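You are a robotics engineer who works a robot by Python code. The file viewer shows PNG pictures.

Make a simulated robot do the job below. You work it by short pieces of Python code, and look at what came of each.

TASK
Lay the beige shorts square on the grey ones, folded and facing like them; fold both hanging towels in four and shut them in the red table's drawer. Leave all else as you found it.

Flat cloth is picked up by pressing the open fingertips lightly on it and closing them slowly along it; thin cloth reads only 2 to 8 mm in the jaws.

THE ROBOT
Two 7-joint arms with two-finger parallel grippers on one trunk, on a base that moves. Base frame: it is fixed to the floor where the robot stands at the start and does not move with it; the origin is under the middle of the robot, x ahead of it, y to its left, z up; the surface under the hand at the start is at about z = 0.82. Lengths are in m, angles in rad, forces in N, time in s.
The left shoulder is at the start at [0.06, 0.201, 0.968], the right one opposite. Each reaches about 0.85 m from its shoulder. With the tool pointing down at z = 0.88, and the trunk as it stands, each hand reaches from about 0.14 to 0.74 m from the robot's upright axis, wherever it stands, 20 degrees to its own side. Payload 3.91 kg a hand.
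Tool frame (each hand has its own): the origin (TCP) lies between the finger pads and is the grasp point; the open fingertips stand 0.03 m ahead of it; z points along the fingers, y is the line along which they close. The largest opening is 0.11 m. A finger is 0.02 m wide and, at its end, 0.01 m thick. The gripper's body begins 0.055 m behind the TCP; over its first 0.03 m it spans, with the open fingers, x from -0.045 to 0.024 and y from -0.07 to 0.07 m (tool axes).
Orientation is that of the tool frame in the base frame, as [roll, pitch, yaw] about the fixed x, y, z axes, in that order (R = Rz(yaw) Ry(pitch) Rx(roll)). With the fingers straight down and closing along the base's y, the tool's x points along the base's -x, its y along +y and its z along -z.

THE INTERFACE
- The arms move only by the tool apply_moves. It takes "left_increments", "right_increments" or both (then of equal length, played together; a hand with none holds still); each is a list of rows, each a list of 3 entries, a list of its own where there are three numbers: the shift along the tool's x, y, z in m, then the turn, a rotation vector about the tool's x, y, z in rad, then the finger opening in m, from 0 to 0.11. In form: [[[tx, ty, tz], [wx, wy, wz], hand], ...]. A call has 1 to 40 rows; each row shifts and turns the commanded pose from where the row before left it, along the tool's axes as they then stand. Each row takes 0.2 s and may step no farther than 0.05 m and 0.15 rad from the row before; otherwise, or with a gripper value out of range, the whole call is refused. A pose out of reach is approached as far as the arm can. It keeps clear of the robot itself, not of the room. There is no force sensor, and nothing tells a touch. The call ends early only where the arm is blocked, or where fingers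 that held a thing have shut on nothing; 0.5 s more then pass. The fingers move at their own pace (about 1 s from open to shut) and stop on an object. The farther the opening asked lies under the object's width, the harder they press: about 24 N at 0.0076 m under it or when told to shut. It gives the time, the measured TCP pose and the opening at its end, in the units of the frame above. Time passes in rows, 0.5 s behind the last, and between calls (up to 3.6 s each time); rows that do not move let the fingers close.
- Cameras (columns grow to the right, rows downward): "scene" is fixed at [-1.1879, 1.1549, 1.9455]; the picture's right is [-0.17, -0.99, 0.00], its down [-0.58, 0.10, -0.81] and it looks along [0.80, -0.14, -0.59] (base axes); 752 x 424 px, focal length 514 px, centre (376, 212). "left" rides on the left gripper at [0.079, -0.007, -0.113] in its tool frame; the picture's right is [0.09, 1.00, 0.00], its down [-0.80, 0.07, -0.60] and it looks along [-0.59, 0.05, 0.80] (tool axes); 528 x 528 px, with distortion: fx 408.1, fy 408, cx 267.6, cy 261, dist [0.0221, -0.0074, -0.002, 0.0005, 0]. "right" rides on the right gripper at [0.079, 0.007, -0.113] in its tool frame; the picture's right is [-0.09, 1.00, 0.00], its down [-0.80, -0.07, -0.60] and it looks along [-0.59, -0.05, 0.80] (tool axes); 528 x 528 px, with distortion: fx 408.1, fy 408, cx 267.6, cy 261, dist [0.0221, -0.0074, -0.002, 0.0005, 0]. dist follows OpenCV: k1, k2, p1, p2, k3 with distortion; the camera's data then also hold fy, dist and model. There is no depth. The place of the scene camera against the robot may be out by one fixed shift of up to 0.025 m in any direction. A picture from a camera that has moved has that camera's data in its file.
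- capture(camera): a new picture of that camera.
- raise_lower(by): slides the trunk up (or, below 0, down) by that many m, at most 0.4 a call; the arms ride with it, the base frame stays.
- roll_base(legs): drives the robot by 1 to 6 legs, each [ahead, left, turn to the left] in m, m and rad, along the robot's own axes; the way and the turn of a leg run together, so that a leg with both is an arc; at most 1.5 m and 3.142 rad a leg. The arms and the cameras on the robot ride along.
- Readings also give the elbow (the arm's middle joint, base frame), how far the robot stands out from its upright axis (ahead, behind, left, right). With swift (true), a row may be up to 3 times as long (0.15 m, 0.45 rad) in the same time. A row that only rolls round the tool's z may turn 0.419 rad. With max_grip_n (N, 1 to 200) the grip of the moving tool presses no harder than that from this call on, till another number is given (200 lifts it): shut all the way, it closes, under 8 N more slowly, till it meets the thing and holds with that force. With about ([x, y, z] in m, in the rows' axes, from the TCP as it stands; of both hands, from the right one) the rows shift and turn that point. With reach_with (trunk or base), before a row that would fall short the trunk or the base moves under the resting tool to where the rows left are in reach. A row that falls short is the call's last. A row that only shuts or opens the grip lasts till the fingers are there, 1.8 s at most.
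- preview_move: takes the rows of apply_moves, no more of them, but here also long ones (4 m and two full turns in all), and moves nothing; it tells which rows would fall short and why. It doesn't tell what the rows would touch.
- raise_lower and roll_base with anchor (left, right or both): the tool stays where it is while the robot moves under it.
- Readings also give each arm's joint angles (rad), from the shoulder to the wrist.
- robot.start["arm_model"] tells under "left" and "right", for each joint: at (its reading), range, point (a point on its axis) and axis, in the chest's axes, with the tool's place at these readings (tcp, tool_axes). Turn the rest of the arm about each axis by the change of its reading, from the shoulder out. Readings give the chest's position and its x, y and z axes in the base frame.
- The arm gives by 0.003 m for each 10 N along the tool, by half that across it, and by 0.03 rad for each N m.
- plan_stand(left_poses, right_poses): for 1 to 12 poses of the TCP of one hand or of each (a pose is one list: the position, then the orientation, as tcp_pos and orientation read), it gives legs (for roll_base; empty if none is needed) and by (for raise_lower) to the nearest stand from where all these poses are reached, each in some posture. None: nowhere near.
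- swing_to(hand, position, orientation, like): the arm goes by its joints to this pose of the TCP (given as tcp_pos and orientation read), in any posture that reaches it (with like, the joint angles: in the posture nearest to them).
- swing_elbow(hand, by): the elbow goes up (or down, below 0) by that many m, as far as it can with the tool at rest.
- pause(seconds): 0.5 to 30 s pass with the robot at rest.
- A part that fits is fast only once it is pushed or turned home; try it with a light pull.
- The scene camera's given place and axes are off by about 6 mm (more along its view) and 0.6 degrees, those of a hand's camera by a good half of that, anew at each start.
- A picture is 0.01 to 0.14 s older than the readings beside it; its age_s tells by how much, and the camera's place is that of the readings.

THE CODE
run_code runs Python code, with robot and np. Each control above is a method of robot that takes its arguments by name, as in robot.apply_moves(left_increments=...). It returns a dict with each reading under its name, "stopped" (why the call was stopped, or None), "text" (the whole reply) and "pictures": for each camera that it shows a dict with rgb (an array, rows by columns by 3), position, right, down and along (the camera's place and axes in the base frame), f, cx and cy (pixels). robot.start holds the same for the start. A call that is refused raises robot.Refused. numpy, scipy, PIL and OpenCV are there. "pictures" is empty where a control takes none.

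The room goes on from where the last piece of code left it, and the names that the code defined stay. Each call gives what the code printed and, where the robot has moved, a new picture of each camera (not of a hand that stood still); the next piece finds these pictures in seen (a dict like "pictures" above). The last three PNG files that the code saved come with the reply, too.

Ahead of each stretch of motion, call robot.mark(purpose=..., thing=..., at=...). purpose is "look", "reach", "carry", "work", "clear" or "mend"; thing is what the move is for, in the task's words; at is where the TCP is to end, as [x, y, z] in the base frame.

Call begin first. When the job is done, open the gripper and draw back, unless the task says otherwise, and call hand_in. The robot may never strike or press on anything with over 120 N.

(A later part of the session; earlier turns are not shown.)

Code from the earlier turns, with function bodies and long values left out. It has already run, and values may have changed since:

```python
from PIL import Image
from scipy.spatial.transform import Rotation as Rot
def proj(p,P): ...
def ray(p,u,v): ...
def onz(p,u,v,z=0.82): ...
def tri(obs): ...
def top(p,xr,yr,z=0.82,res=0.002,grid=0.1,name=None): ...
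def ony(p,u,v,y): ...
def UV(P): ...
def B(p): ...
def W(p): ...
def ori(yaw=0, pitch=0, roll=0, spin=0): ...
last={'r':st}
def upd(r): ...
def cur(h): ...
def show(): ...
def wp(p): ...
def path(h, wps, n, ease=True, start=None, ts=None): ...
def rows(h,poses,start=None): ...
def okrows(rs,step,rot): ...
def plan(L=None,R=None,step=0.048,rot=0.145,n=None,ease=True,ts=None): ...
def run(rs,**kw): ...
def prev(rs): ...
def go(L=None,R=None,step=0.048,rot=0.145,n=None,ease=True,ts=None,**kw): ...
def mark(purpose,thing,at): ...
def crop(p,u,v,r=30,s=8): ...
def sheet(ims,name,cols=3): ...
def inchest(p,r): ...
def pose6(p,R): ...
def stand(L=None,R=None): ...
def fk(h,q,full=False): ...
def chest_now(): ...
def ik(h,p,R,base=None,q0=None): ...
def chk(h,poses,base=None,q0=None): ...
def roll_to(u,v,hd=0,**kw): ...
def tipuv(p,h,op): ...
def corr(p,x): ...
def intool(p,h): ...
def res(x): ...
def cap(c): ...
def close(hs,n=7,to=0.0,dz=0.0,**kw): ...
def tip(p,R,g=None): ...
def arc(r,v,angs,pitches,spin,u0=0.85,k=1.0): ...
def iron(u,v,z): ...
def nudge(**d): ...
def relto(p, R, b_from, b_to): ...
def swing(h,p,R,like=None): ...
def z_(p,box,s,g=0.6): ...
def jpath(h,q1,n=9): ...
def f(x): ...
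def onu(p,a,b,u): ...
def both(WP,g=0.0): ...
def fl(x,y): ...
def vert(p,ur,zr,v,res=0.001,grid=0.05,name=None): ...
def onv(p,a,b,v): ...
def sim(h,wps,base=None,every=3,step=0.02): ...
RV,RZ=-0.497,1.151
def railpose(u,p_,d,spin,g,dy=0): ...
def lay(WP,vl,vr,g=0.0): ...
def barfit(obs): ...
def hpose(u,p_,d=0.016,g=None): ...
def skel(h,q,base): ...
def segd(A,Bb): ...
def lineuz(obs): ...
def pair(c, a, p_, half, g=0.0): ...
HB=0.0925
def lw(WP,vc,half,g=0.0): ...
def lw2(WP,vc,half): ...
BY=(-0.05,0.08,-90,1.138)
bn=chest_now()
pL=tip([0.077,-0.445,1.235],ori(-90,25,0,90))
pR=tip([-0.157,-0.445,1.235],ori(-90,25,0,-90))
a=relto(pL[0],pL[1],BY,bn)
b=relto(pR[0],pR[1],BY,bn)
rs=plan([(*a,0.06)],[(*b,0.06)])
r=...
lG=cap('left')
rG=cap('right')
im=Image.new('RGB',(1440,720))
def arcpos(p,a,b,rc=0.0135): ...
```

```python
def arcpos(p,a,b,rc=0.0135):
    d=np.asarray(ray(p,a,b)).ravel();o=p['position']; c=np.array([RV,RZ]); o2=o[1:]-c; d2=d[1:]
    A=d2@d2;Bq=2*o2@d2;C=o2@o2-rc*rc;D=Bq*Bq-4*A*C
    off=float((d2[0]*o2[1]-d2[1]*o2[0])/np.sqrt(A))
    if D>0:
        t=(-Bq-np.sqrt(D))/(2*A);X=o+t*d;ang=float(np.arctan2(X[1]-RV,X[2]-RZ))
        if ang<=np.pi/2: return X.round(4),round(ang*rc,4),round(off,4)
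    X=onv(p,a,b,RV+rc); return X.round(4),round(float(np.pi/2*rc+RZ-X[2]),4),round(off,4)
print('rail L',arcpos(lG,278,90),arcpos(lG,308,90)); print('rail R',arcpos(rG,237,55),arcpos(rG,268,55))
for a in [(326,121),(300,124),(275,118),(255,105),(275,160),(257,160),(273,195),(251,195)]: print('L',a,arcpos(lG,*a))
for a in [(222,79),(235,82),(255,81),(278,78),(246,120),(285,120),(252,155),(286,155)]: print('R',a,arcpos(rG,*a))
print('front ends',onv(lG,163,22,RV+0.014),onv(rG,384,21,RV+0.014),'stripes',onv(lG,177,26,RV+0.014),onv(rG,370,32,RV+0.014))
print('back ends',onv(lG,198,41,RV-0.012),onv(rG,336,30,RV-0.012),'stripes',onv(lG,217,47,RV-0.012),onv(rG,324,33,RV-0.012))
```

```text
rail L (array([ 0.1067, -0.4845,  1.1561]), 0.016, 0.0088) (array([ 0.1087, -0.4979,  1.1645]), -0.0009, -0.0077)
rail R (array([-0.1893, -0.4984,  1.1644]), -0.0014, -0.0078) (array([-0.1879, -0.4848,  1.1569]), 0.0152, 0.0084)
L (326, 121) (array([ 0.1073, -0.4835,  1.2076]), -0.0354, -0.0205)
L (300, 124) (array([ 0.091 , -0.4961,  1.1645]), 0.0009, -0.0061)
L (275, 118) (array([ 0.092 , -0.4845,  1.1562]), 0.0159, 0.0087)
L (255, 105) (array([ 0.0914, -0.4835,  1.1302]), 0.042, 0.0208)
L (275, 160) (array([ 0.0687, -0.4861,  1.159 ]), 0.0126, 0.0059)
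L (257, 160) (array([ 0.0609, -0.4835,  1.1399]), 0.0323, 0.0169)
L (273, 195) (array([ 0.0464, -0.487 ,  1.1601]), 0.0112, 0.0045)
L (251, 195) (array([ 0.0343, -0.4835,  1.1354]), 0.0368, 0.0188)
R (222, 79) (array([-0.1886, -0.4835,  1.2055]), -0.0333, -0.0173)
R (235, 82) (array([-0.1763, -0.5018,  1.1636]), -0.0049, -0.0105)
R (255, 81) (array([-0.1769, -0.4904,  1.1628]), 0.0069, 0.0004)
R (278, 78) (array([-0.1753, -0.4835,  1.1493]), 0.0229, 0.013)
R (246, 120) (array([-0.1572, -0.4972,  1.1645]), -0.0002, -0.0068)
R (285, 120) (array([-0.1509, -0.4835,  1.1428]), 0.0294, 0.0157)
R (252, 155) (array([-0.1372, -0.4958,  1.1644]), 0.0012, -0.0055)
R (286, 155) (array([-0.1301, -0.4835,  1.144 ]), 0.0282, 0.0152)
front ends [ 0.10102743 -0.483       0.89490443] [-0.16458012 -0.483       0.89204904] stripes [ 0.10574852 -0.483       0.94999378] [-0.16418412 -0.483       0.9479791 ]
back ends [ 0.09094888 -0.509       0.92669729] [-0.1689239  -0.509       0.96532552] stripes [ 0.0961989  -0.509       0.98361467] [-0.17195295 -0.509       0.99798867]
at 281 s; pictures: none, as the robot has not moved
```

```python
UL,UR,PL,PR=0.069,-0.153,80,62
L=[railpose(UL,PL-18,-0.052,90,0.06),railpose(UL,PL,-0.032,90,0.06),railpose(UL,PL,0.009,90,0.06)]
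R_=[railpose(UR,PR-12,-0.052,-90,0.06),railpose(UR,PR,-0.032,-90,0.06),railpose(UR,PR,0.009,-90,0.06)]
rs=plan(L,R_,rot=0.13,ts=np.array([5,8.5,12.0])); print(len(rs['left']))
r=prev(rs)
if 'every row' in r['text']:
    mark('reach','yellow towel',L[-1][0])
    r=run(rs); print(r['stopped'])
show()
```

```text
15
every row is in reach
None
left [ 0.0691 -0.4769  1.1549] z [-0.   -0.98 -0.18] y [ 0.   -0.18  0.98] open 0.0595 q [-0.412, 0.513, -0.105, 2.136, -2.698, 0.927, 1.058] elb [ 0.19 -0.13  1.44]
right [-0.1534 -0.4787  1.1604] z [ 0.   -0.88 -0.47] y [ 0.    0.47 -0.88] open 0.0602 q [-0.012, 0.435, 0.45, 2.005, -2.059, 0.735, 0.339] elb [-0.35 -0.12  1.43]
base [-0.051  0.083] -89.3 trunk [-0.583, 0.007] out [0.6, 0.29, 0.31, 0.38] t 284.1
at 284 s; pictures: scene, right, left
```

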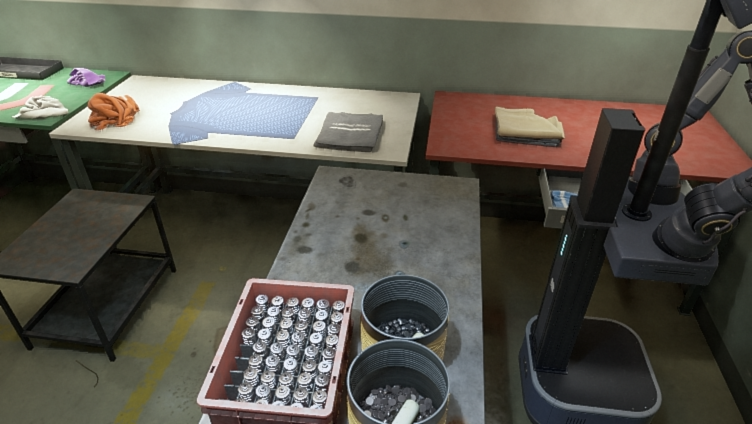

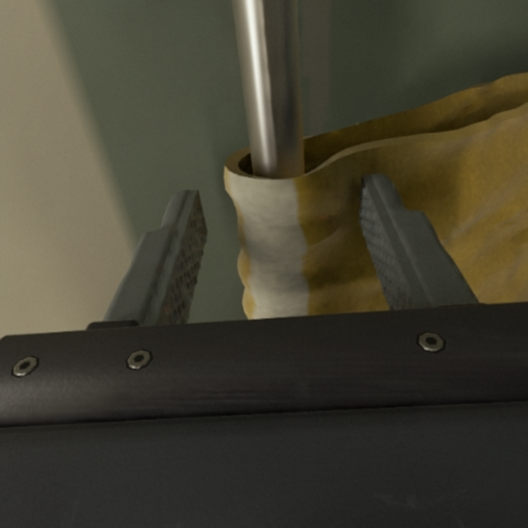

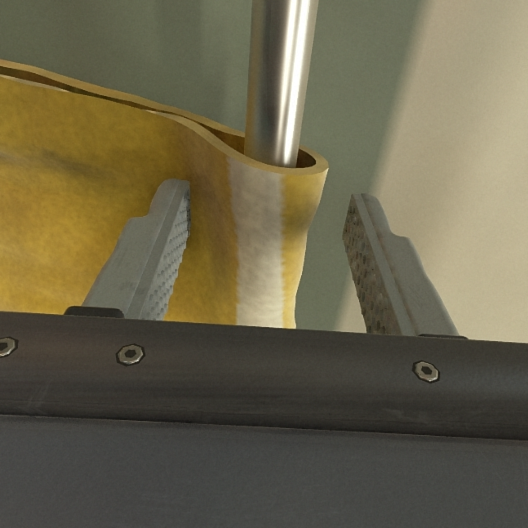

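```python
mark('work','yellow towel',railpose(UL,PL,-0.023,90,0)[0])
r=close(['left','right'],n=5,max_grip_n=8); print(r['stopped'],r['left_opening'],r['right_opening'])
rs={h:[[[0,0,-0.004],[0,0,0],0.0]]*8 for h in ['left','right']}
if not r['stopped'] and min(r['left_opening'],r['right_opening'])>0.014:
    r=run(rs); print(r['stopped'])
show()
```

```text
None 0.0246 0.024
None
left [ 0.0693 -0.4456  1.1598] z [-0.   -0.99 -0.17] y [-0.01 -0.17  0.99] open 0.0138 q [-0.44, 0.452, -0.089, 2.238, -2.665, 0.976, 1.04] elb [ 0.2  -0.11  1.45]
right [-0.1534 -0.45    1.176 ] z [ 0.   -0.88 -0.47] y [-0.    0.47 -0.88] open 0.0144 q [-0.031, 0.34, 0.469, 2.077, -1.99, 0.74, 0.319] elb [-0.35 -0.1   1.44]
base [-0.051  0.083] -89.3 trunk [-0.583, 0.007] out [0.57, 0.29, 0.32, 0.38] t 290.8
at 291 s; pictures: scene, right, left
```

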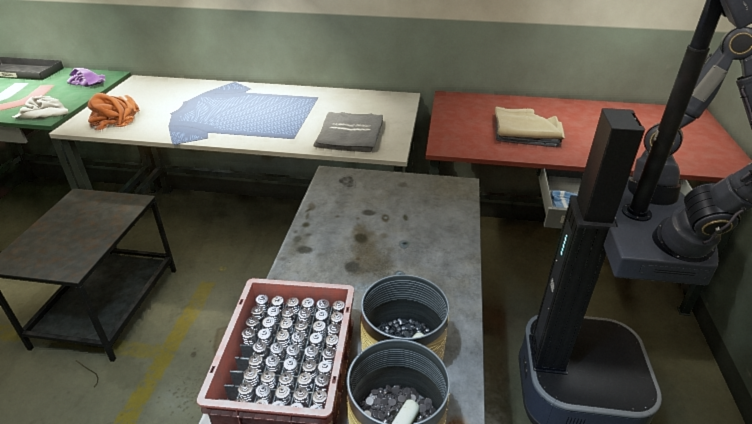

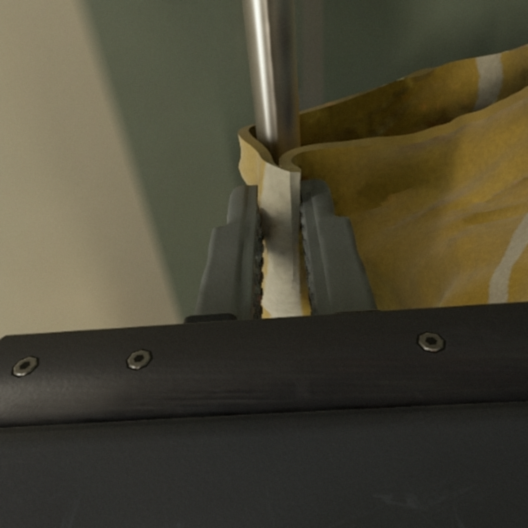

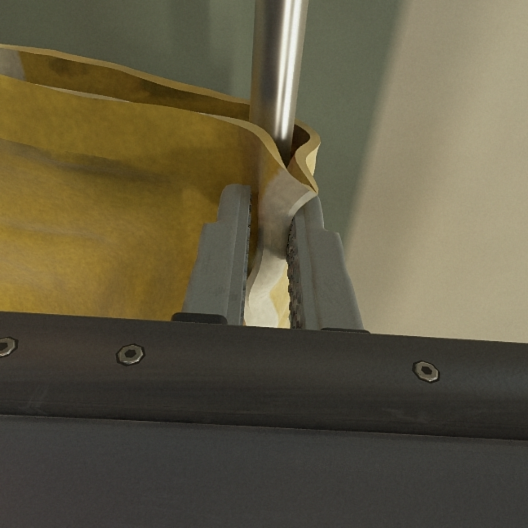

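```python
mark('carry','yellow towel',[UL,-0.33,1.356])
r=run({h:[[[0,0,0],[0,0,0],0.0]] for h in ['left','right']},max_grip_n=200); print(r['stopped'],r['left_opening'],r['right_opening'])
WL=[(-0.472,1.21,68),(-0.476,1.30,52),(-0.465,1.415,42),(-0.40,1.42,38),(-0.345,1.33,30)]
WR=[(-0.473,1.212,56),(-0.476,1.30,48),(-0.465,1.415,42),(-0.40,1.42,38),(-0.345,1.33,30)]
L=[tip([UL+0.001*min(i+1,3),v,z],ori(-90,p_,0,90),0.0) for i,(v,z,p_) in enumerate(WL)]
R_=[tip([UR-0.001*min(i+1,3),v,z],ori(-90,p_,0,-90),0.0) for i,(v,z,p_) in enumerate(WR)]
rs=plan(L,R_,step=0.035,rot=0.12,ts=np.cumsum([0.075,0.095,0.115,0.066,0.105])); print(len(rs['left']))
if not r['stopped'] and min(r['left_opening'],r['right_opening'])>0.002:
    r=prev(rs)
    if 'every row' in r['text']:
        r=run(rs); print(r['stopped'])
show()
```

```text
None 0.0102 0.0102
22
every row is in reach
None
left [ 0.0701 -0.3294  1.3561] z [ 0.01 -0.5  -0.86] y [-0.   -0.87  0.5 ] open 0.0102 q [-0.656, 0.056, 0.068, 1.503, -0.604, 1.4, -0.906] elb [0.26 0.01 1.46]
right [-0.1555 -0.3306  1.3563] z [-0.   -0.5  -0.87] y [-0.    0.87 -0.5 ] open 0.0099 q [-0.159, 0.075, 0.618, 1.497, -0.653, 1.438, -0.84] elb [-0.36 -0.01  1.46]
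base [-0.051  0.083] -89.3 trunk [-0.583, 0.007] out [0.44, 0.29, 0.38, 0.39] t 297.0
at 297 s; pictures: scene, right, left
```

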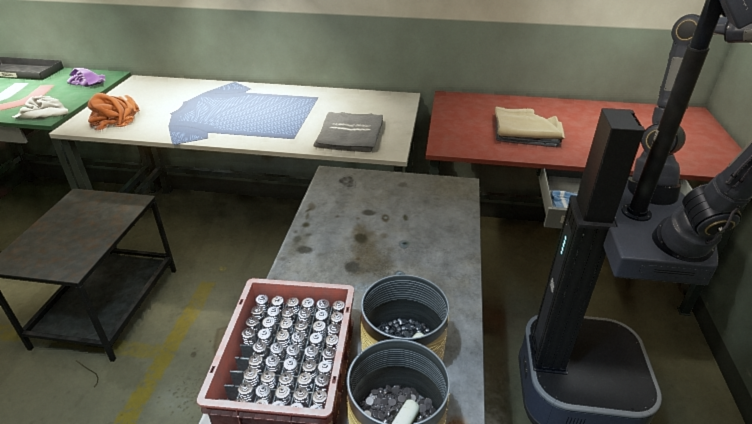

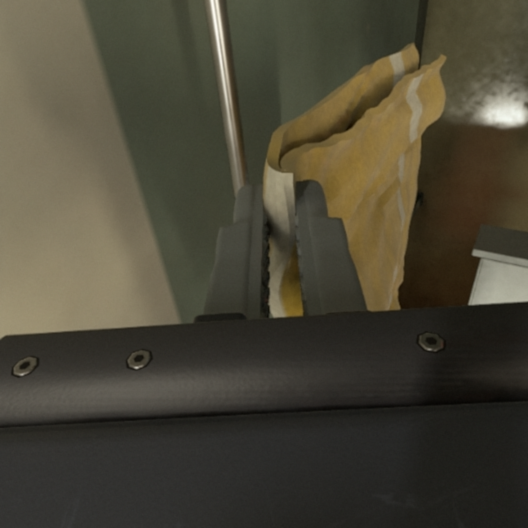

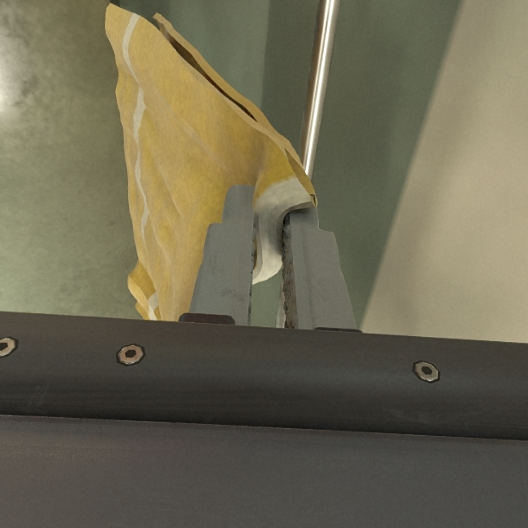

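```python
lH=cap('left'); rH=cap('right')
im=Image.new('RGB',(1400,800)); im.paste(Image.fromarray(lH['rgb'][0:340,70:368]).resize((700,800),Image.BICUBIC),(0,0)); im.paste(Image.fromarray(rH['rgb'][0:340,180:478]).resize((700,800),Image.BICUBIC),(700,0)); im.save('a.png')
print(tri([(lH,129,278),(rH,446,57)]))
for a in [(107,4),(155,15)]: print([onz(lH,*a,z).round(3) for z in (1.07,1.09,1.11)])
for a in [(446,57),(412,44)]: print([onz(rH,*a,z).round(3) for z in (1.07,1.09,1.11)])
```

```text
(array([-0.15604138, -0.33542405,  1.06789109]), [0.0008342689713322893, 0.0008342689713323846])
[array([ 0.108, -0.348,  1.07 ]), array([ 0.11 , -0.344,  1.09 ]), array([ 0.112, -0.34 ,  1.11 ])]
[array([ 0.103, -0.385,  1.07 ]), array([ 0.105, -0.378,  1.09 ]), array([ 0.107, -0.372,  1.11 ])]
[array([-0.156, -0.336,  1.07 ]), array([-0.16 , -0.333,  1.09 ]), array([-0.164, -0.329,  1.11 ])]
[array([-0.166, -0.364,  1.07 ]), array([-0.169, -0.359,  1.09 ]), array([-0.173, -0.354,  1.11 ])]
at 299 s; pictures: a.png
```

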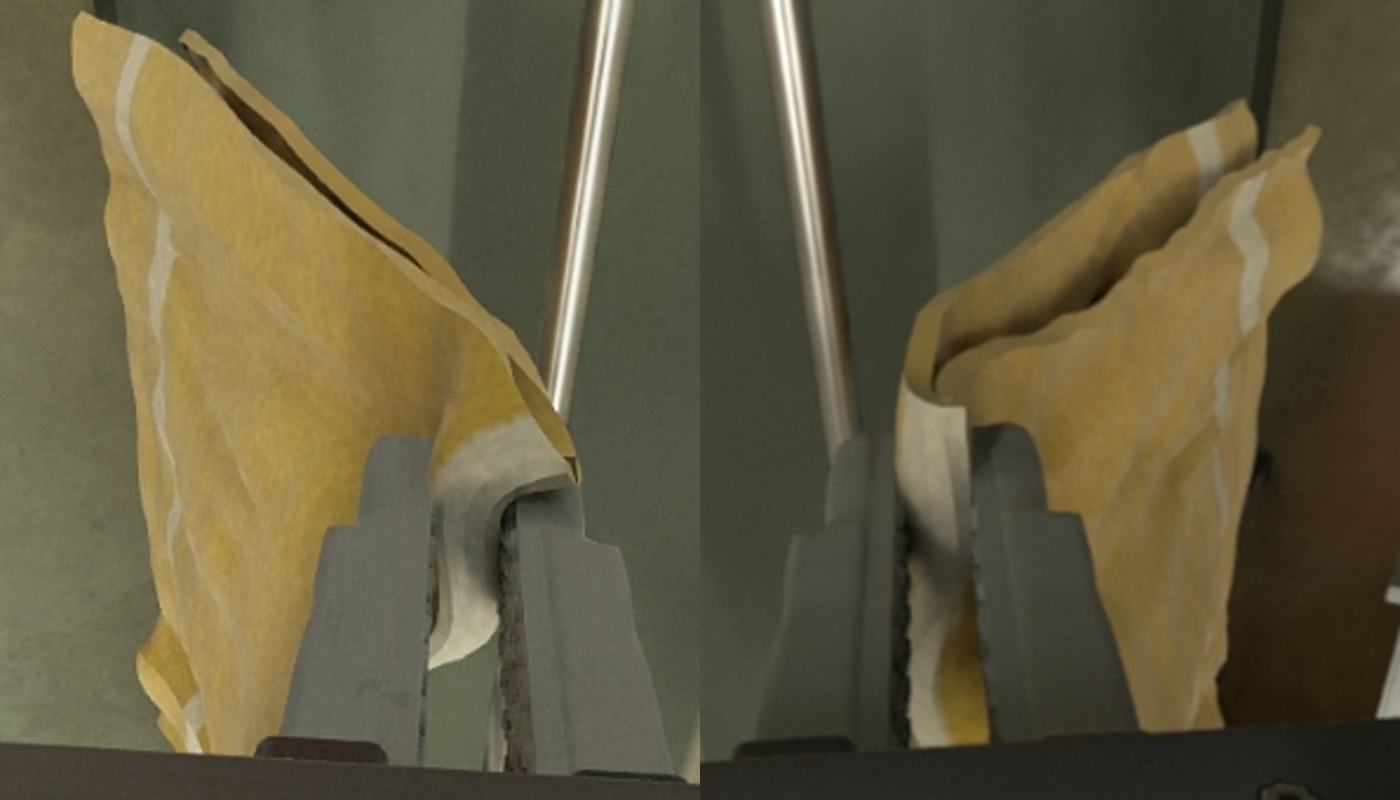

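```python
VL,VR=0.088,-0.138
mark('carry','yellow towel',[0.835,VL,1.15])
r=roll_to(0.12,0.0,0); print(r['stopped'])
if not r['stopped']:
    L,R_=lay([(0.74,1.23,30),(0.85,1.125,30)],VL,VR)
    rs=plan(L,R_,step=0.04); print(len(rs['left']))
    r=prev(rs)
    if 'every row' in r['text']:
        r=run(rs); print(r['stopped'])
show()
```

```text
None
12
every row is in reach
None
left [0.8352 0.0879 1.1509] z [ 0.5   0.   -0.87] y [0.87 0.   0.5 ] open 0.0086 q [-0.321, 0.948, 0.01, 0.817, -0.553, 1.011, -1.14] elb [0.44 0.2  1.35]
right [ 0.836  -0.1381  1.1506] z [ 0.5  -0.   -0.87] y [-0.87  0.   -0.5 ] open 0.0054 q [-0.031, 0.873, 0.393, 0.922, -0.86, 1.044, -1.101] elb [ 0.44 -0.26  1.35]
base [0.12  0.005] 0.9 trunk [-0.583, 0.007] out [0.74, 0.29, 0.29, 0.35] t 306.9
at 307 s; pictures: scene, right, left
```

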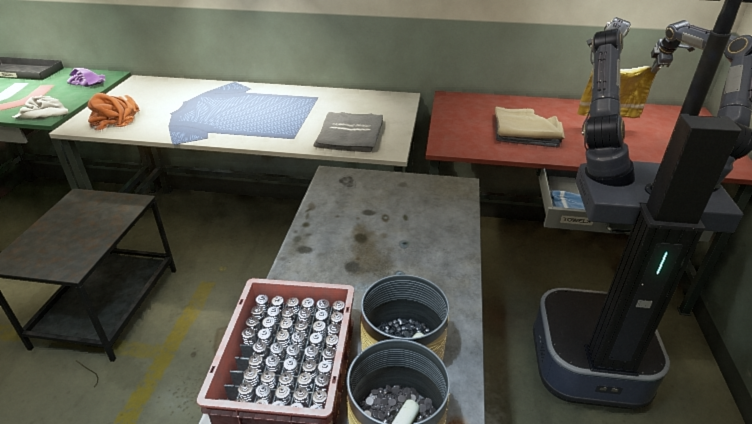

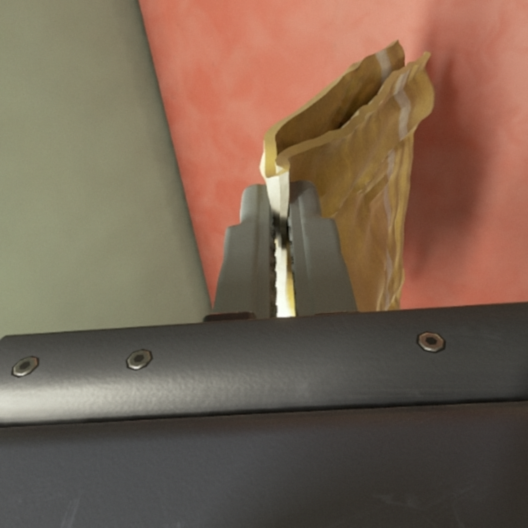

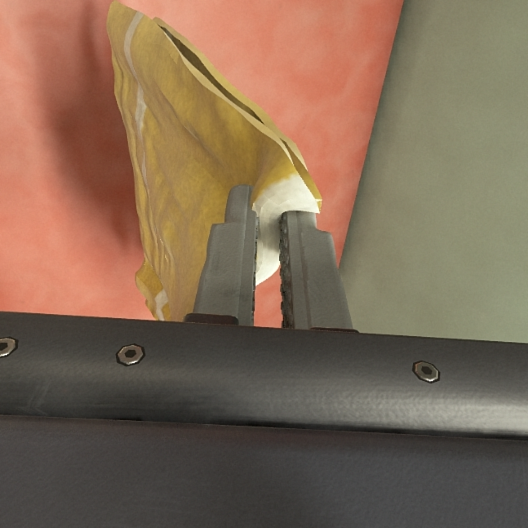

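```python
L,R_=lay([(0.845,1.092,30),(0.795,1.06,32),(0.73,1.012,36)],VL,VR)
rs=plan(L,R_,step=0.03); print(len(rs['left']))
r=prev(rs)
if 'every row' in r['text']:
    mark('carry','yellow towel',[0.523,VL,0.866])
    r=run(rs); print(r['stopped'])
show()
```

```text
9
every row is in reach
None
left [0.7122 0.0882 1.0364] z [ 0.59 -0.   -0.81] y [ 0.81 -0.01  0.59] open 0.0086 q [-0.583, 0.763, -0.363, 1.684, -0.852, 0.319, -0.564] elb [0.37 0.17 1.41]
right [ 0.712  -0.1383  1.0361] z [ 0.59  0.01 -0.81] y [-0.81 -0.   -0.59] open 0.0051 q [-0.079, 0.637, 0.124, 1.759, -1.332, 0.466, -0.361] elb [ 0.38 -0.27  1.4 ]
base [0.12  0.005] 0.9 trunk [-0.583, 0.007] out [0.62, 0.29, 0.3, 0.35] t 311.3
at 311 s; pictures: scene, right, left
```

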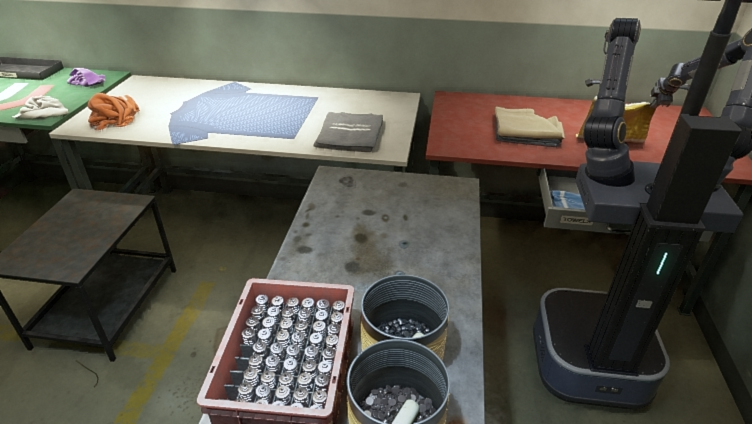

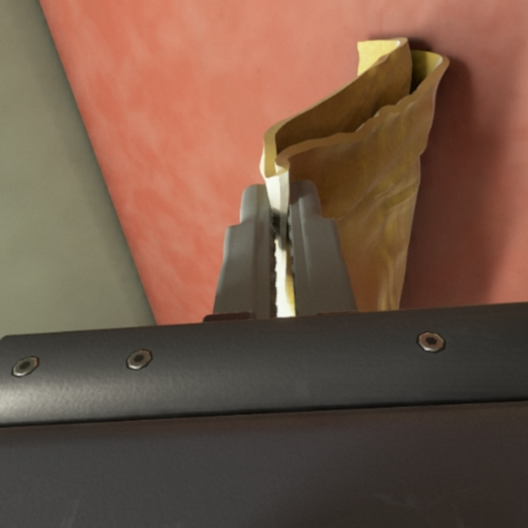

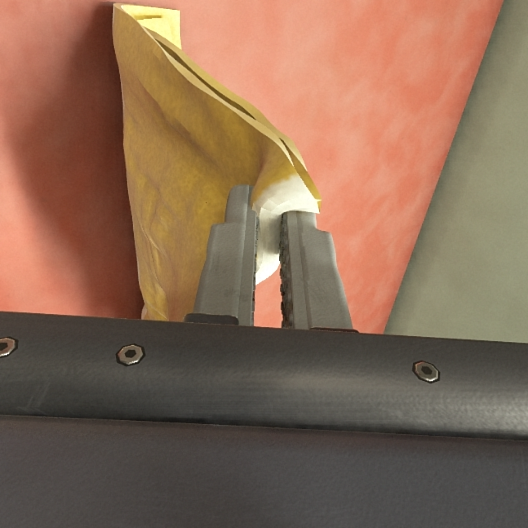

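```python
L,R_=lay([(0.665,0.955,30),(0.60,0.895,23),(0.546,0.843,18)],VL,VR)
rs=plan(L,R_,step=0.03); print(len(rs['left']))
r=prev(rs)
if 'every row' in r['text']:
    r=run(rs); print(r['stopped'])
show()
```

```text
10
every row is in reach
None
left [0.5367 0.0879 0.8717] z [ 0.31 -0.01 -0.95] y [ 0.95 -0.    0.31] open 0.0086 q [-0.808, 1.065, -0.588, 2.098, -0.81, -0.089, -0.307] elb [0.38 0.06 1.37]
right [ 0.5373 -0.1385  0.8723] z [ 0.31 -0.01 -0.95] y [-0.95 -0.   -0.31] open 0.0051 q [-0.04, 0.845, 0.061, 2.175, -1.977, 0.452, 0.415] elb [ 0.44 -0.26  1.35]
base [0.12  0.005] 0.9 trunk [-0.583, 0.007] out [0.46, 0.29, 0.3, 0.34] t 314.3
at 314 s; pictures: scene, right, left
```

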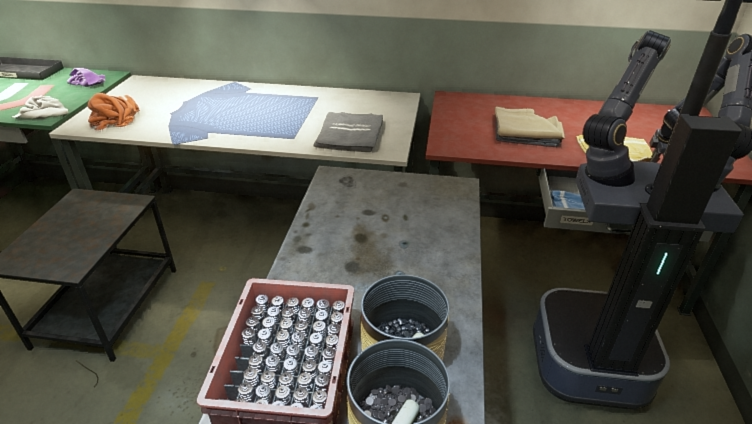

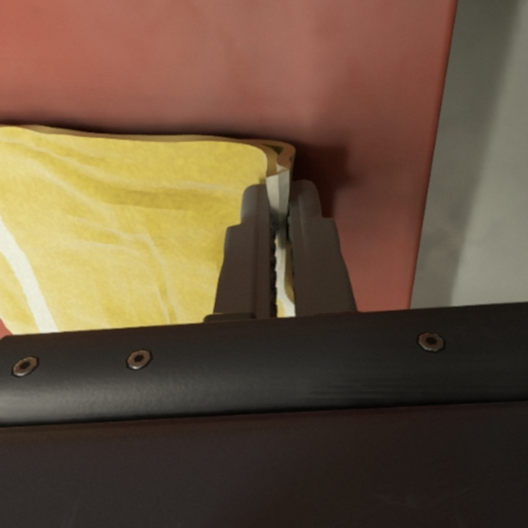

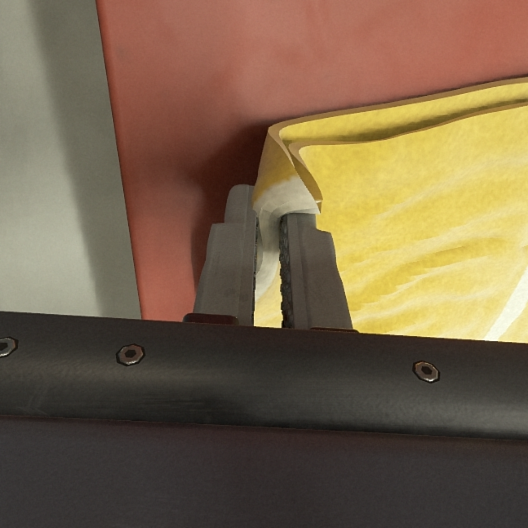

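```python
WPg=[(0.538,0.844,18,0.022),(0.522,0.844,17,0.035),(0.497,0.848,15,0.04),(0.50,0.88,10,0.05),(0.55,0.95,2,0.06)]
L=[tip([u,VL,z],ori(0,p_,0,90),g) for u,z,p_,g in WPg]; R_=[tip([u,VR,z],ori(0,p_,0,-90),g) for u,z,p_,g in WPg]
rs=plan(L,R_,n=12,ts=np.array([2.5,4.5,7,9,12.0]),ease=False); print([okrows(v,0.05,0.15) for v in rs.values()])
r=prev(rs)
if 'every row' in r['text']:
    mark('clear','yellow towel',L[-1][0])
    r=run(rs); print(r['stopped'])
show()
lI=cap('left'); rI=cap('right')
a=top(lI,(0.46,0.86),(-0.22,0.18),z=0.827,res=0.0006,grid=0.05); b=top(rI,(0.46,0.86),(-0.22,0.18),z=0.827,res=0.0006,grid=0.05)
im=Image.new('RGB',(a.width*2,a.height)); im.paste(a,(0,0)); im.paste(b,(a.width,0)); im.save('a.png')
```

```text
[True, True]
every row is in reach
None
left [0.5489 0.0877 0.9804] z [ 0.03 -0.   -1.  ] y [1.   0.01 0.03] open 0.0595 q [-0.309, 0.681, 0.054, 1.876, -0.555, 0.757, -0.794] elb [0.38 0.24 1.41]
right [ 0.5487 -0.1381  0.9803] z [ 0.04  0.   -1.  ] y [-1.    0.01 -0.04] open 0.0605 q [0.079, 0.602, 0.33, 1.958, -0.782, 0.81, -0.747] elb [ 0.38 -0.3   1.4 ]
base [0.121 0.005] 0.9 trunk [-0.583, 0.007] out [0.48, 0.29, 0.3, 0.38] t 317.2
at 317 s; pictures: scene, right, left, a.png
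```

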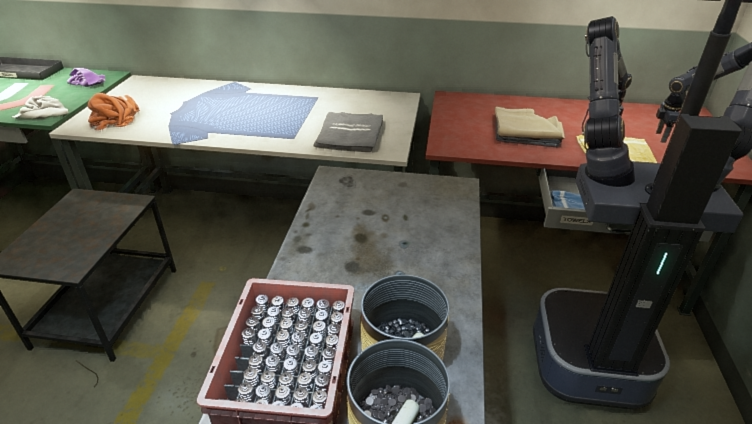

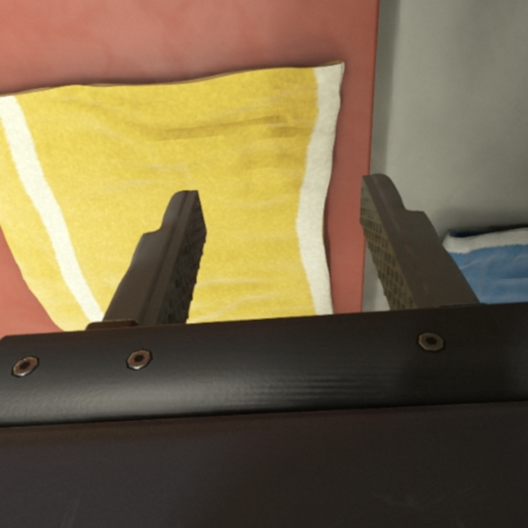

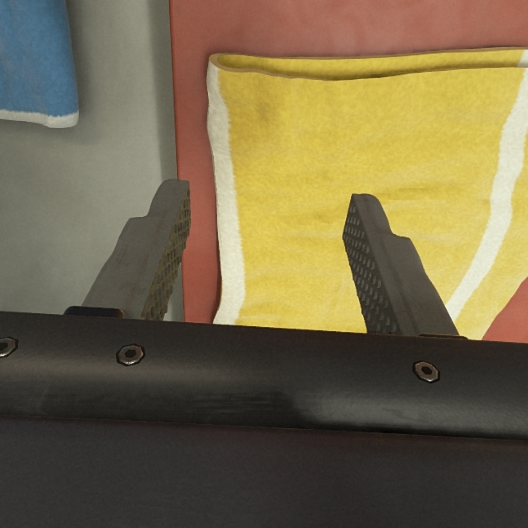

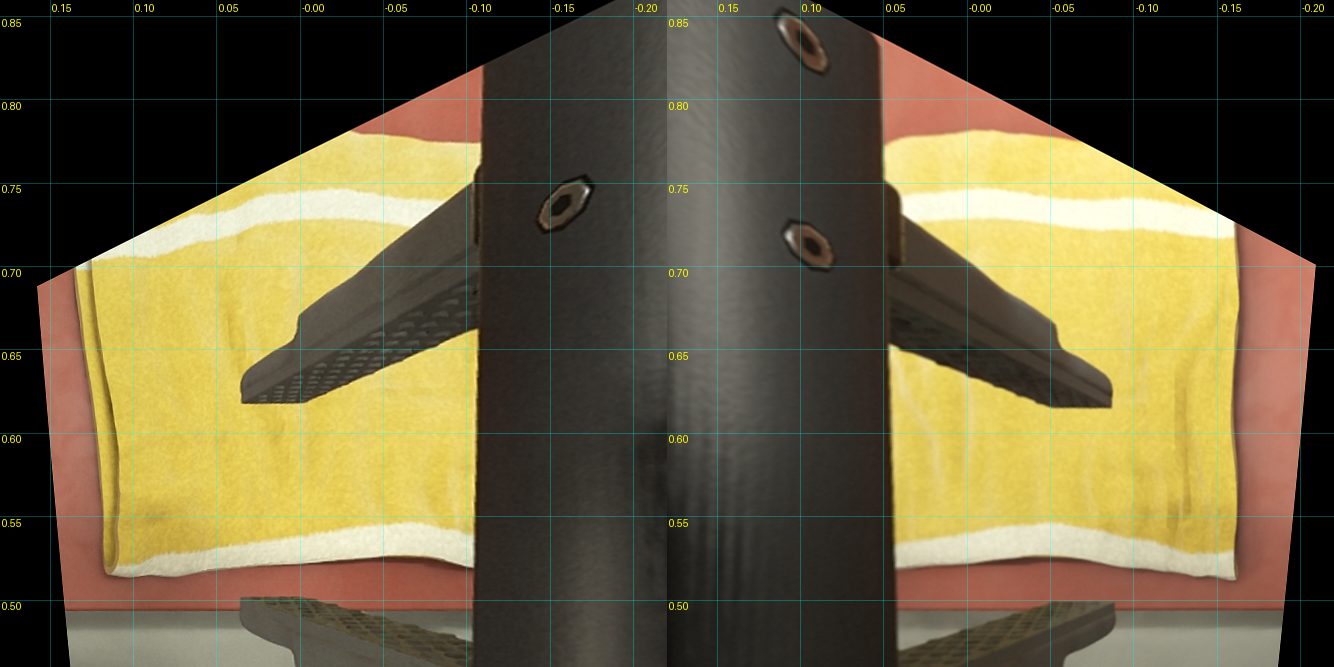

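```python
mark('reach','yellow towel',[0.75,-0.015,0.96])
r=roll_to(0.145,0.013,-15); print(r['stopped'])
L=[([0.67,0.02,0.985],ori(0,0,0,135),0.06),([0.748,-0.015,0.96],ori(0,0,0,180),0.06)]
R_=[([0.52,-0.13,0.985],ori(0,0,0,-40),0.06),([0.555,-0.022,0.96],ori(0,0,0,0),0.06)]
rs=plan(L,R_,ts=np.array([1,2.0])); print(len(rs['left']))
r=prev(rs)
if 'every row' in r['text']:
    r=run(rs); print(r['stopped'])
show()
lJ=cap('left'); rJ=cap('right')
a=top(lJ,(0.46,0.86),(-0.22,0.18),z=0.827,res=0.0006,grid=0.05); b=top(rJ,(0.46,0.86),(-0.22,0.18),z=0.827,res=0.0006,grid=0.05)
im=Image.new('RGB',(a.width*2,a.height)); im.paste(a,(0,0)); im.paste(b,(a.width,0)); im.save('a.png')
```

```text
None
14
every row is in reach
None
left [ 0.7481 -0.0139  0.9594] z [-0.  0. -1.] y [ 0. -1. -0.] open 0.0595 q [0.045, 1.009, 0.342, 1.227, -0.723, 1.114, -2.337] elb [0.55 0.19 1.3 ]
right [ 0.5556 -0.0205  0.9593] z [-0. -0. -1.] y [ 0.  1. -0.] open 0.0605 q [-0.606, 0.949, 0.087, 1.651, -0.48, 0.827, 0.778] elb [ 0.39 -0.18  1.38]
base [0.146 0.01 ] -15.1 trunk [-0.583, 0.007] out [0.69, 0.29, 0.35, 0.3] t 322.3
at 322 s; pictures: scene, right, left, a.png
```

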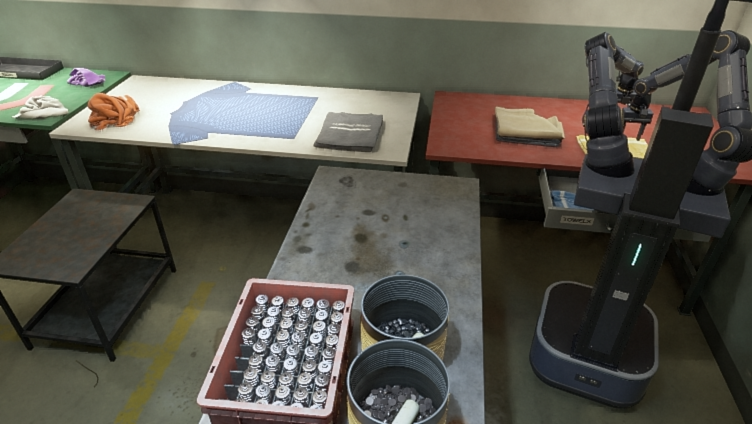

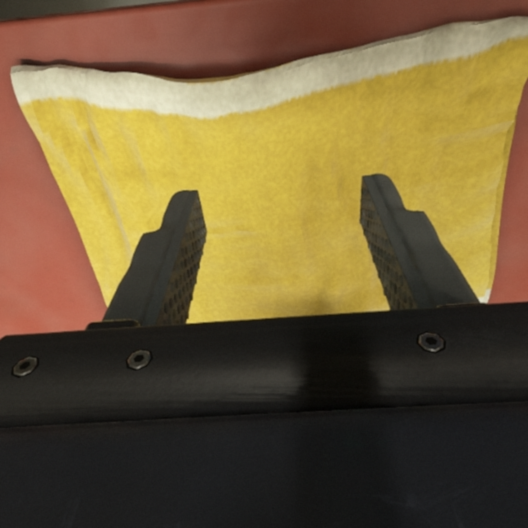

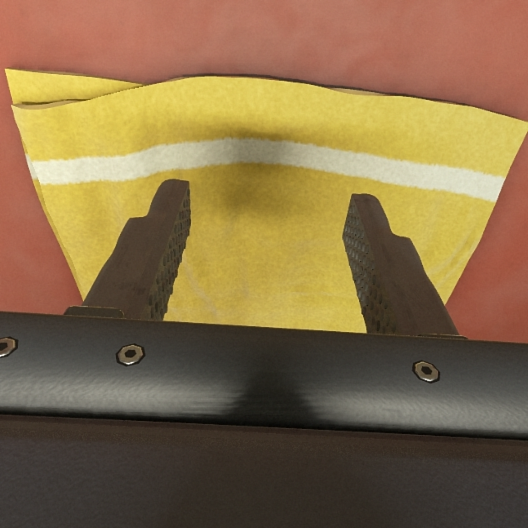

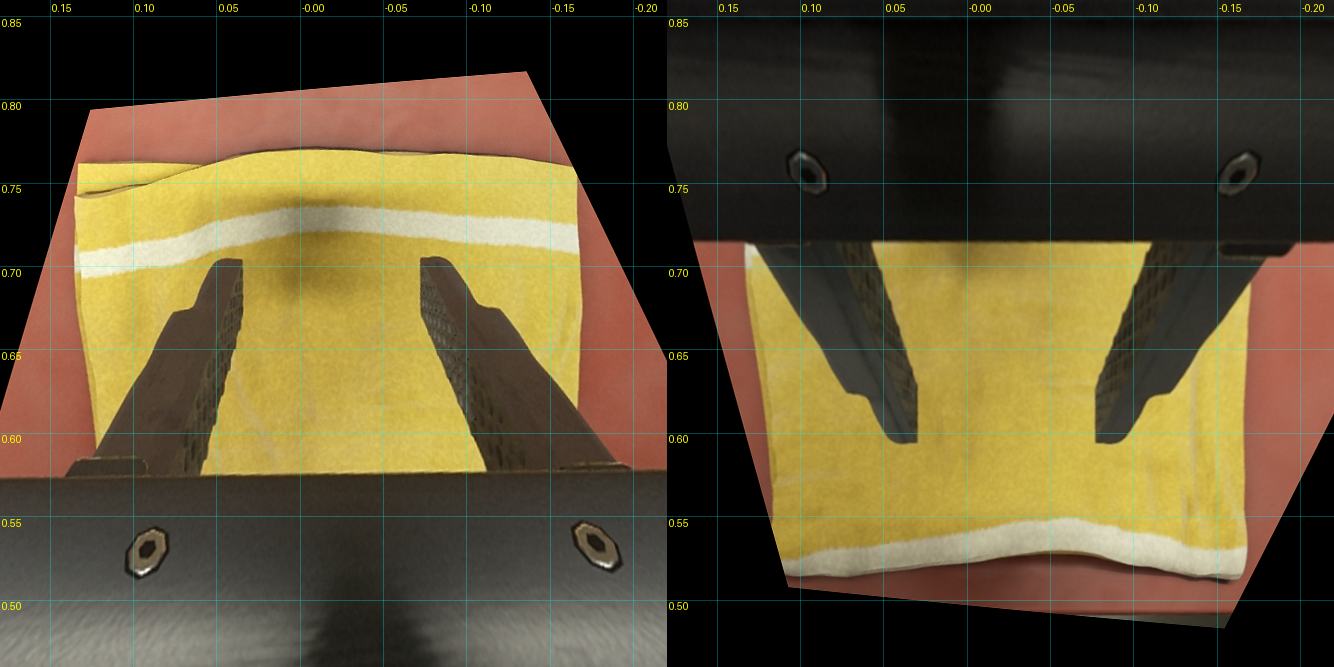

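```python
L=[([0.739,-0.016,0.875],ori(0,0,2*0,180),0.06),([0.739,-0.016,0.855],ori(0,0,0,180),0.06)]
R_=[([0.556,-0.0245,0.875],ori(0,0,0,0),0.06),([0.556,-0.0245,0.8555],ori(0,0,0,0),0.06)]
rs=plan(L,R_,n=7,ts=np.array([4,7.0]))
r=prev(rs)
if 'every row' in r['text']:
    mark('reach','yellow towel',L[-1][0])
    r=run(rs); print(r['stopped']); show()
    zl,zr=cur('left')[0][2],cur('right')[0][2]
    if not r['stopped'] and zl>0.8558 and zr>0.8563:
        mark('work','yellow towel',[0.739,-0.016,0.856])
        r=close(['left','right'],n=8); print(r['stopped']); show()
```

```text
every row is in reach
None
left [ 0.739  -0.0159  0.8568] z [ 0. -0. -1.] y [ 0. -1.  0.] open 0.0595 q [0.072, 1.182, 0.272, 1.239, -0.794, 0.92, -2.283] elb [0.57 0.17 1.25]
right [ 0.5557 -0.0246  0.8576] z [-0. -0. -1.] y [ 0.  1. -0.] open 0.0605 q [-0.576, 1.176, 0.021, 1.632, -0.565, 0.609, 0.833] elb [ 0.43 -0.16  1.32]
base [0.146 0.01 ] -15.1 trunk [-0.583, 0.007] out [0.68, 0.29, 0.34, 0.3] t 324.2
None
left [ 0.7397 -0.0166  0.8579] z [ 0.   -0.01 -1.  ] y [ 0.   -1.    0.01] open 0.0118 q [0.073, 1.18, 0.276, 1.241, -0.792, 0.916, -2.288] elb [0.57 0.17 1.25]
right [ 0.5562 -0.0248  0.8575] z [ 0.01 -0.   -1.  ] y [ 0.  1. -0.] open 0.0096 q [-0.578, 1.175, 0.016, 1.637, -0.567, 0.599, 0.836] elb [ 0.43 -0.16  1.32]
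base [0.146 0.01 ] -15.1 trunk [-0.583, 0.007] out [0.68, 0.29, 0.34, 0.3] t 328.4
at 328 s; pictures: scene, right, left
```

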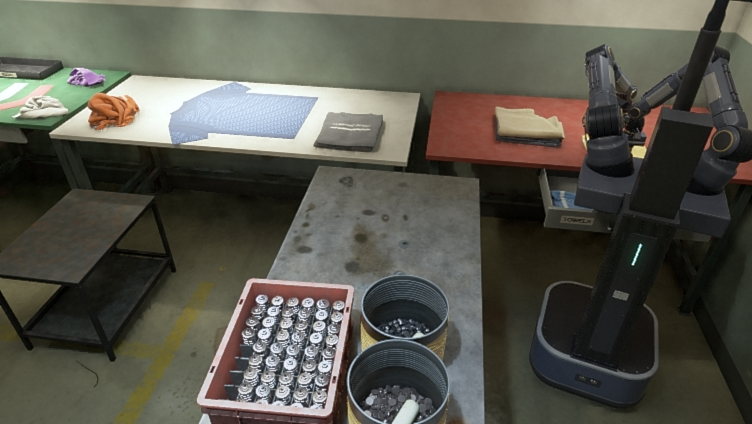

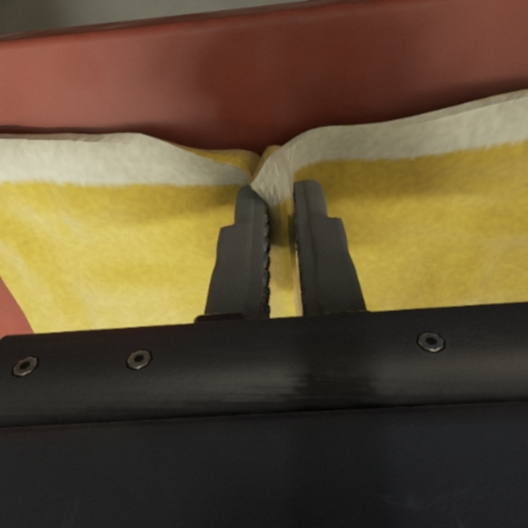

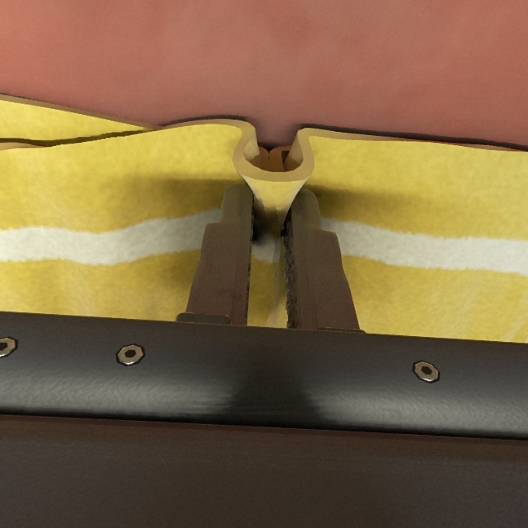

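```python
L=[([0.740,-0.018,1.01],ori(0,0,0,180),0.0)]
R_=[([0.555,-0.022,1.01],ori(0,0,0,0),0.0)]
mark('work','yellow towel',L[-1][0])
r=go(L,R_,n=10); print(r['stopped']); show()
lK=cap('left'); rK=cap('right')
im=Image.new('RGB',(1400,700)); im.paste(Image.fromarray(lK['rgb'][0:350,90:440]).resize((700,700),Image.BICUBIC),(0,0)); im.paste(Image.fromarray(rK['rgb'][0:350,90:440]).resize((700,700),Image.BICUBIC),(700,0)); im.save('a.png')
```

```text
None
left [ 0.7399 -0.0184  1.0063] z [-0.  0. -1.] y [ 0. -1. -0.] open 0.0096 q [0.014, 0.93, 0.361, 1.23, -0.684, 1.199, -2.339] elb [0.54 0.19 1.33]
right [ 0.5552 -0.0224  1.0081] z [-0. -0. -1.] y [-0.  1. -0.] open 0.0093 q [-0.609, 0.855, 0.12, 1.63, -0.445, 0.946, 0.745] elb [ 0.37 -0.19  1.4 ]
base [0.146 0.01 ] -15.1 trunk [-0.583, 0.007] out [0.68, 0.29, 0.35, 0.3] t 331.4
at 332 s; pictures: scene, right, left, a.png
```

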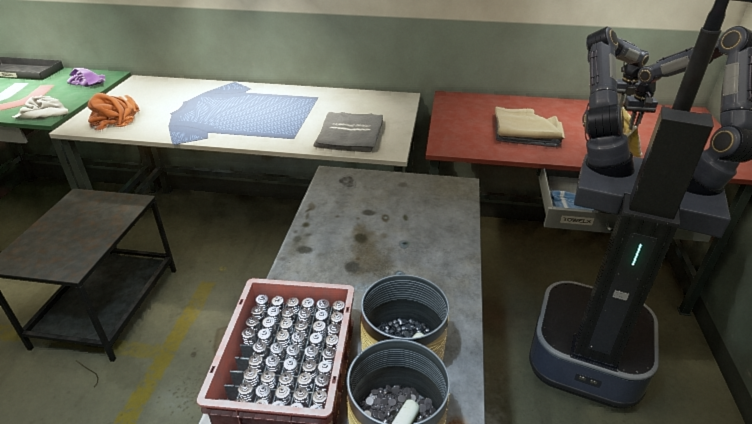

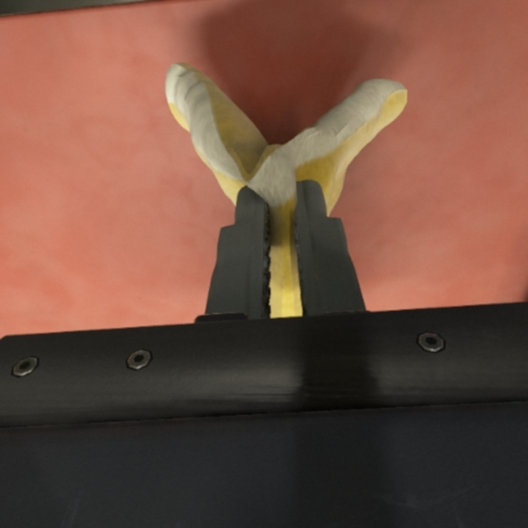

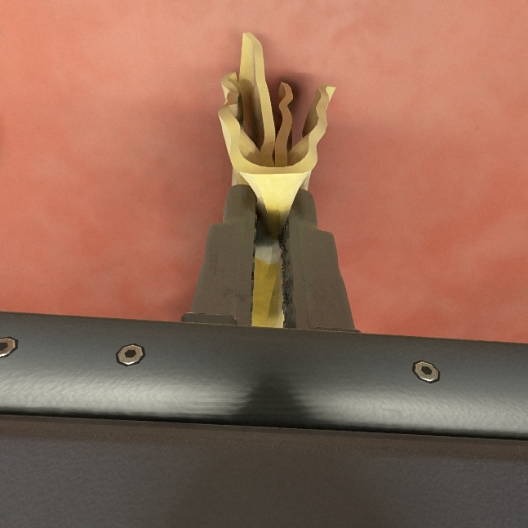

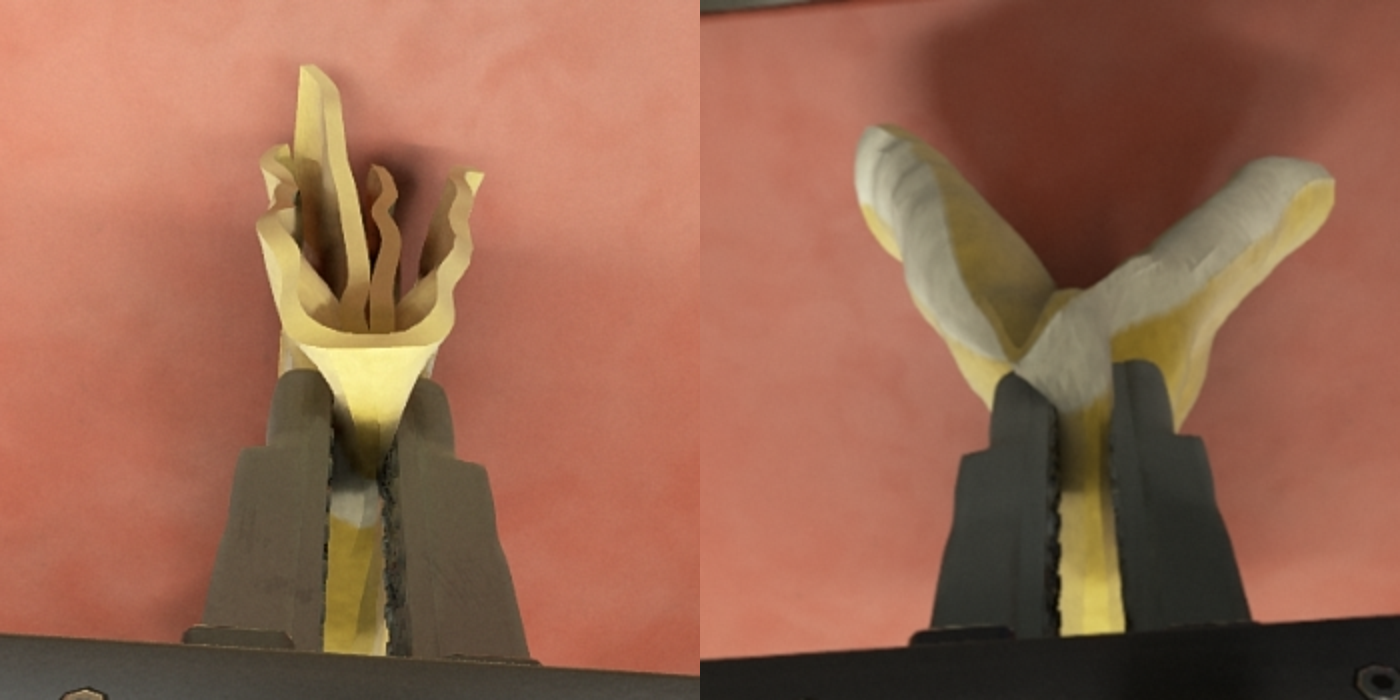

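```python
VY=-0.1125
BD=(-0.175,-0.06,0,1.138); bn=chest_now()
cT,RT=relto([0.26,VY,0.99],Rot.identity(),BD,bn); aT=90+np.degrees(RT.as_rotvec()[2]); print(cT,aT)
c0=np.array([0.6475,-0.02,0.978])
ws=[pair(c0+(cT-c0)*s,aT*s,4*s,HB) for s in np.linspace(0,1,7)[1:]]
rs=plan([w[0] for w in ws],[w[1] for w in ws],rot=0.12,ts=np.arange(1,7.0)); print(len(rs['left']))
r=prev(rs)
if 'every row' in r['text']:
    mark('carry','yellow towel',ws[-1][0][0])
    r=run(rs); print(r['stopped']); show()
    if not r['stopped'] and last['r']['stands out'][3]<0.42:
        mark('carry','yellow towel',[0.258,VY+HB,1.02])
        r=roll_to(*BD[:3]); print(r['stopped'])
    show()
```

```text
[ 0.55374276 -0.15237584  0.99      ] 74.88303944143843
14
every row is in reach
None
left [ 0.5752 -0.0633  1.0204] z [ 0.07 -0.03 -1.  ] y [ 0.96 -0.26  0.07] open 0.009 q [-0.398, 0.651, 0.089, 1.81, -0.532, 0.852, -0.724] elb [0.44 0.16 1.42]
right [ 0.5272 -0.2423  1.0201] z [ 0.07 -0.02 -1.  ] y [-0.96  0.26 -0.07] open 0.0086 q [0.047, 0.525, 0.347, 1.918, -0.709, 0.885, -0.82] elb [ 0.29 -0.35  1.41]
base [0.146 0.01 ] -15.1 trunk [-0.583, 0.007] out [0.49, 0.29, 0.29, 0.38] t 337.0
None
left [ 0.2531 -0.0165  1.0205] z [ 0.07 -0.01 -1.  ] y [1.   0.   0.07] open 0.0086 q [-0.396, 0.651, 0.091, 1.81, -0.532, 0.853, -0.726] elb [0.07 0.16 1.42]
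right [ 0.2542 -0.2017  1.0203] z [ 0.07  0.   -1.  ] y [-1.   -0.   -0.07] open 0.0083 q [0.045, 0.525, 0.347, 1.918, -0.709, 0.885, -0.817] elb [ 0.05 -0.37  1.41]
base [-0.183 -0.056] 0.1 trunk [-0.583, 0.007] out [0.49, 0.29, 0.29, 0.38] t 339.6
at 340 s; pictures: scene, right, left
```

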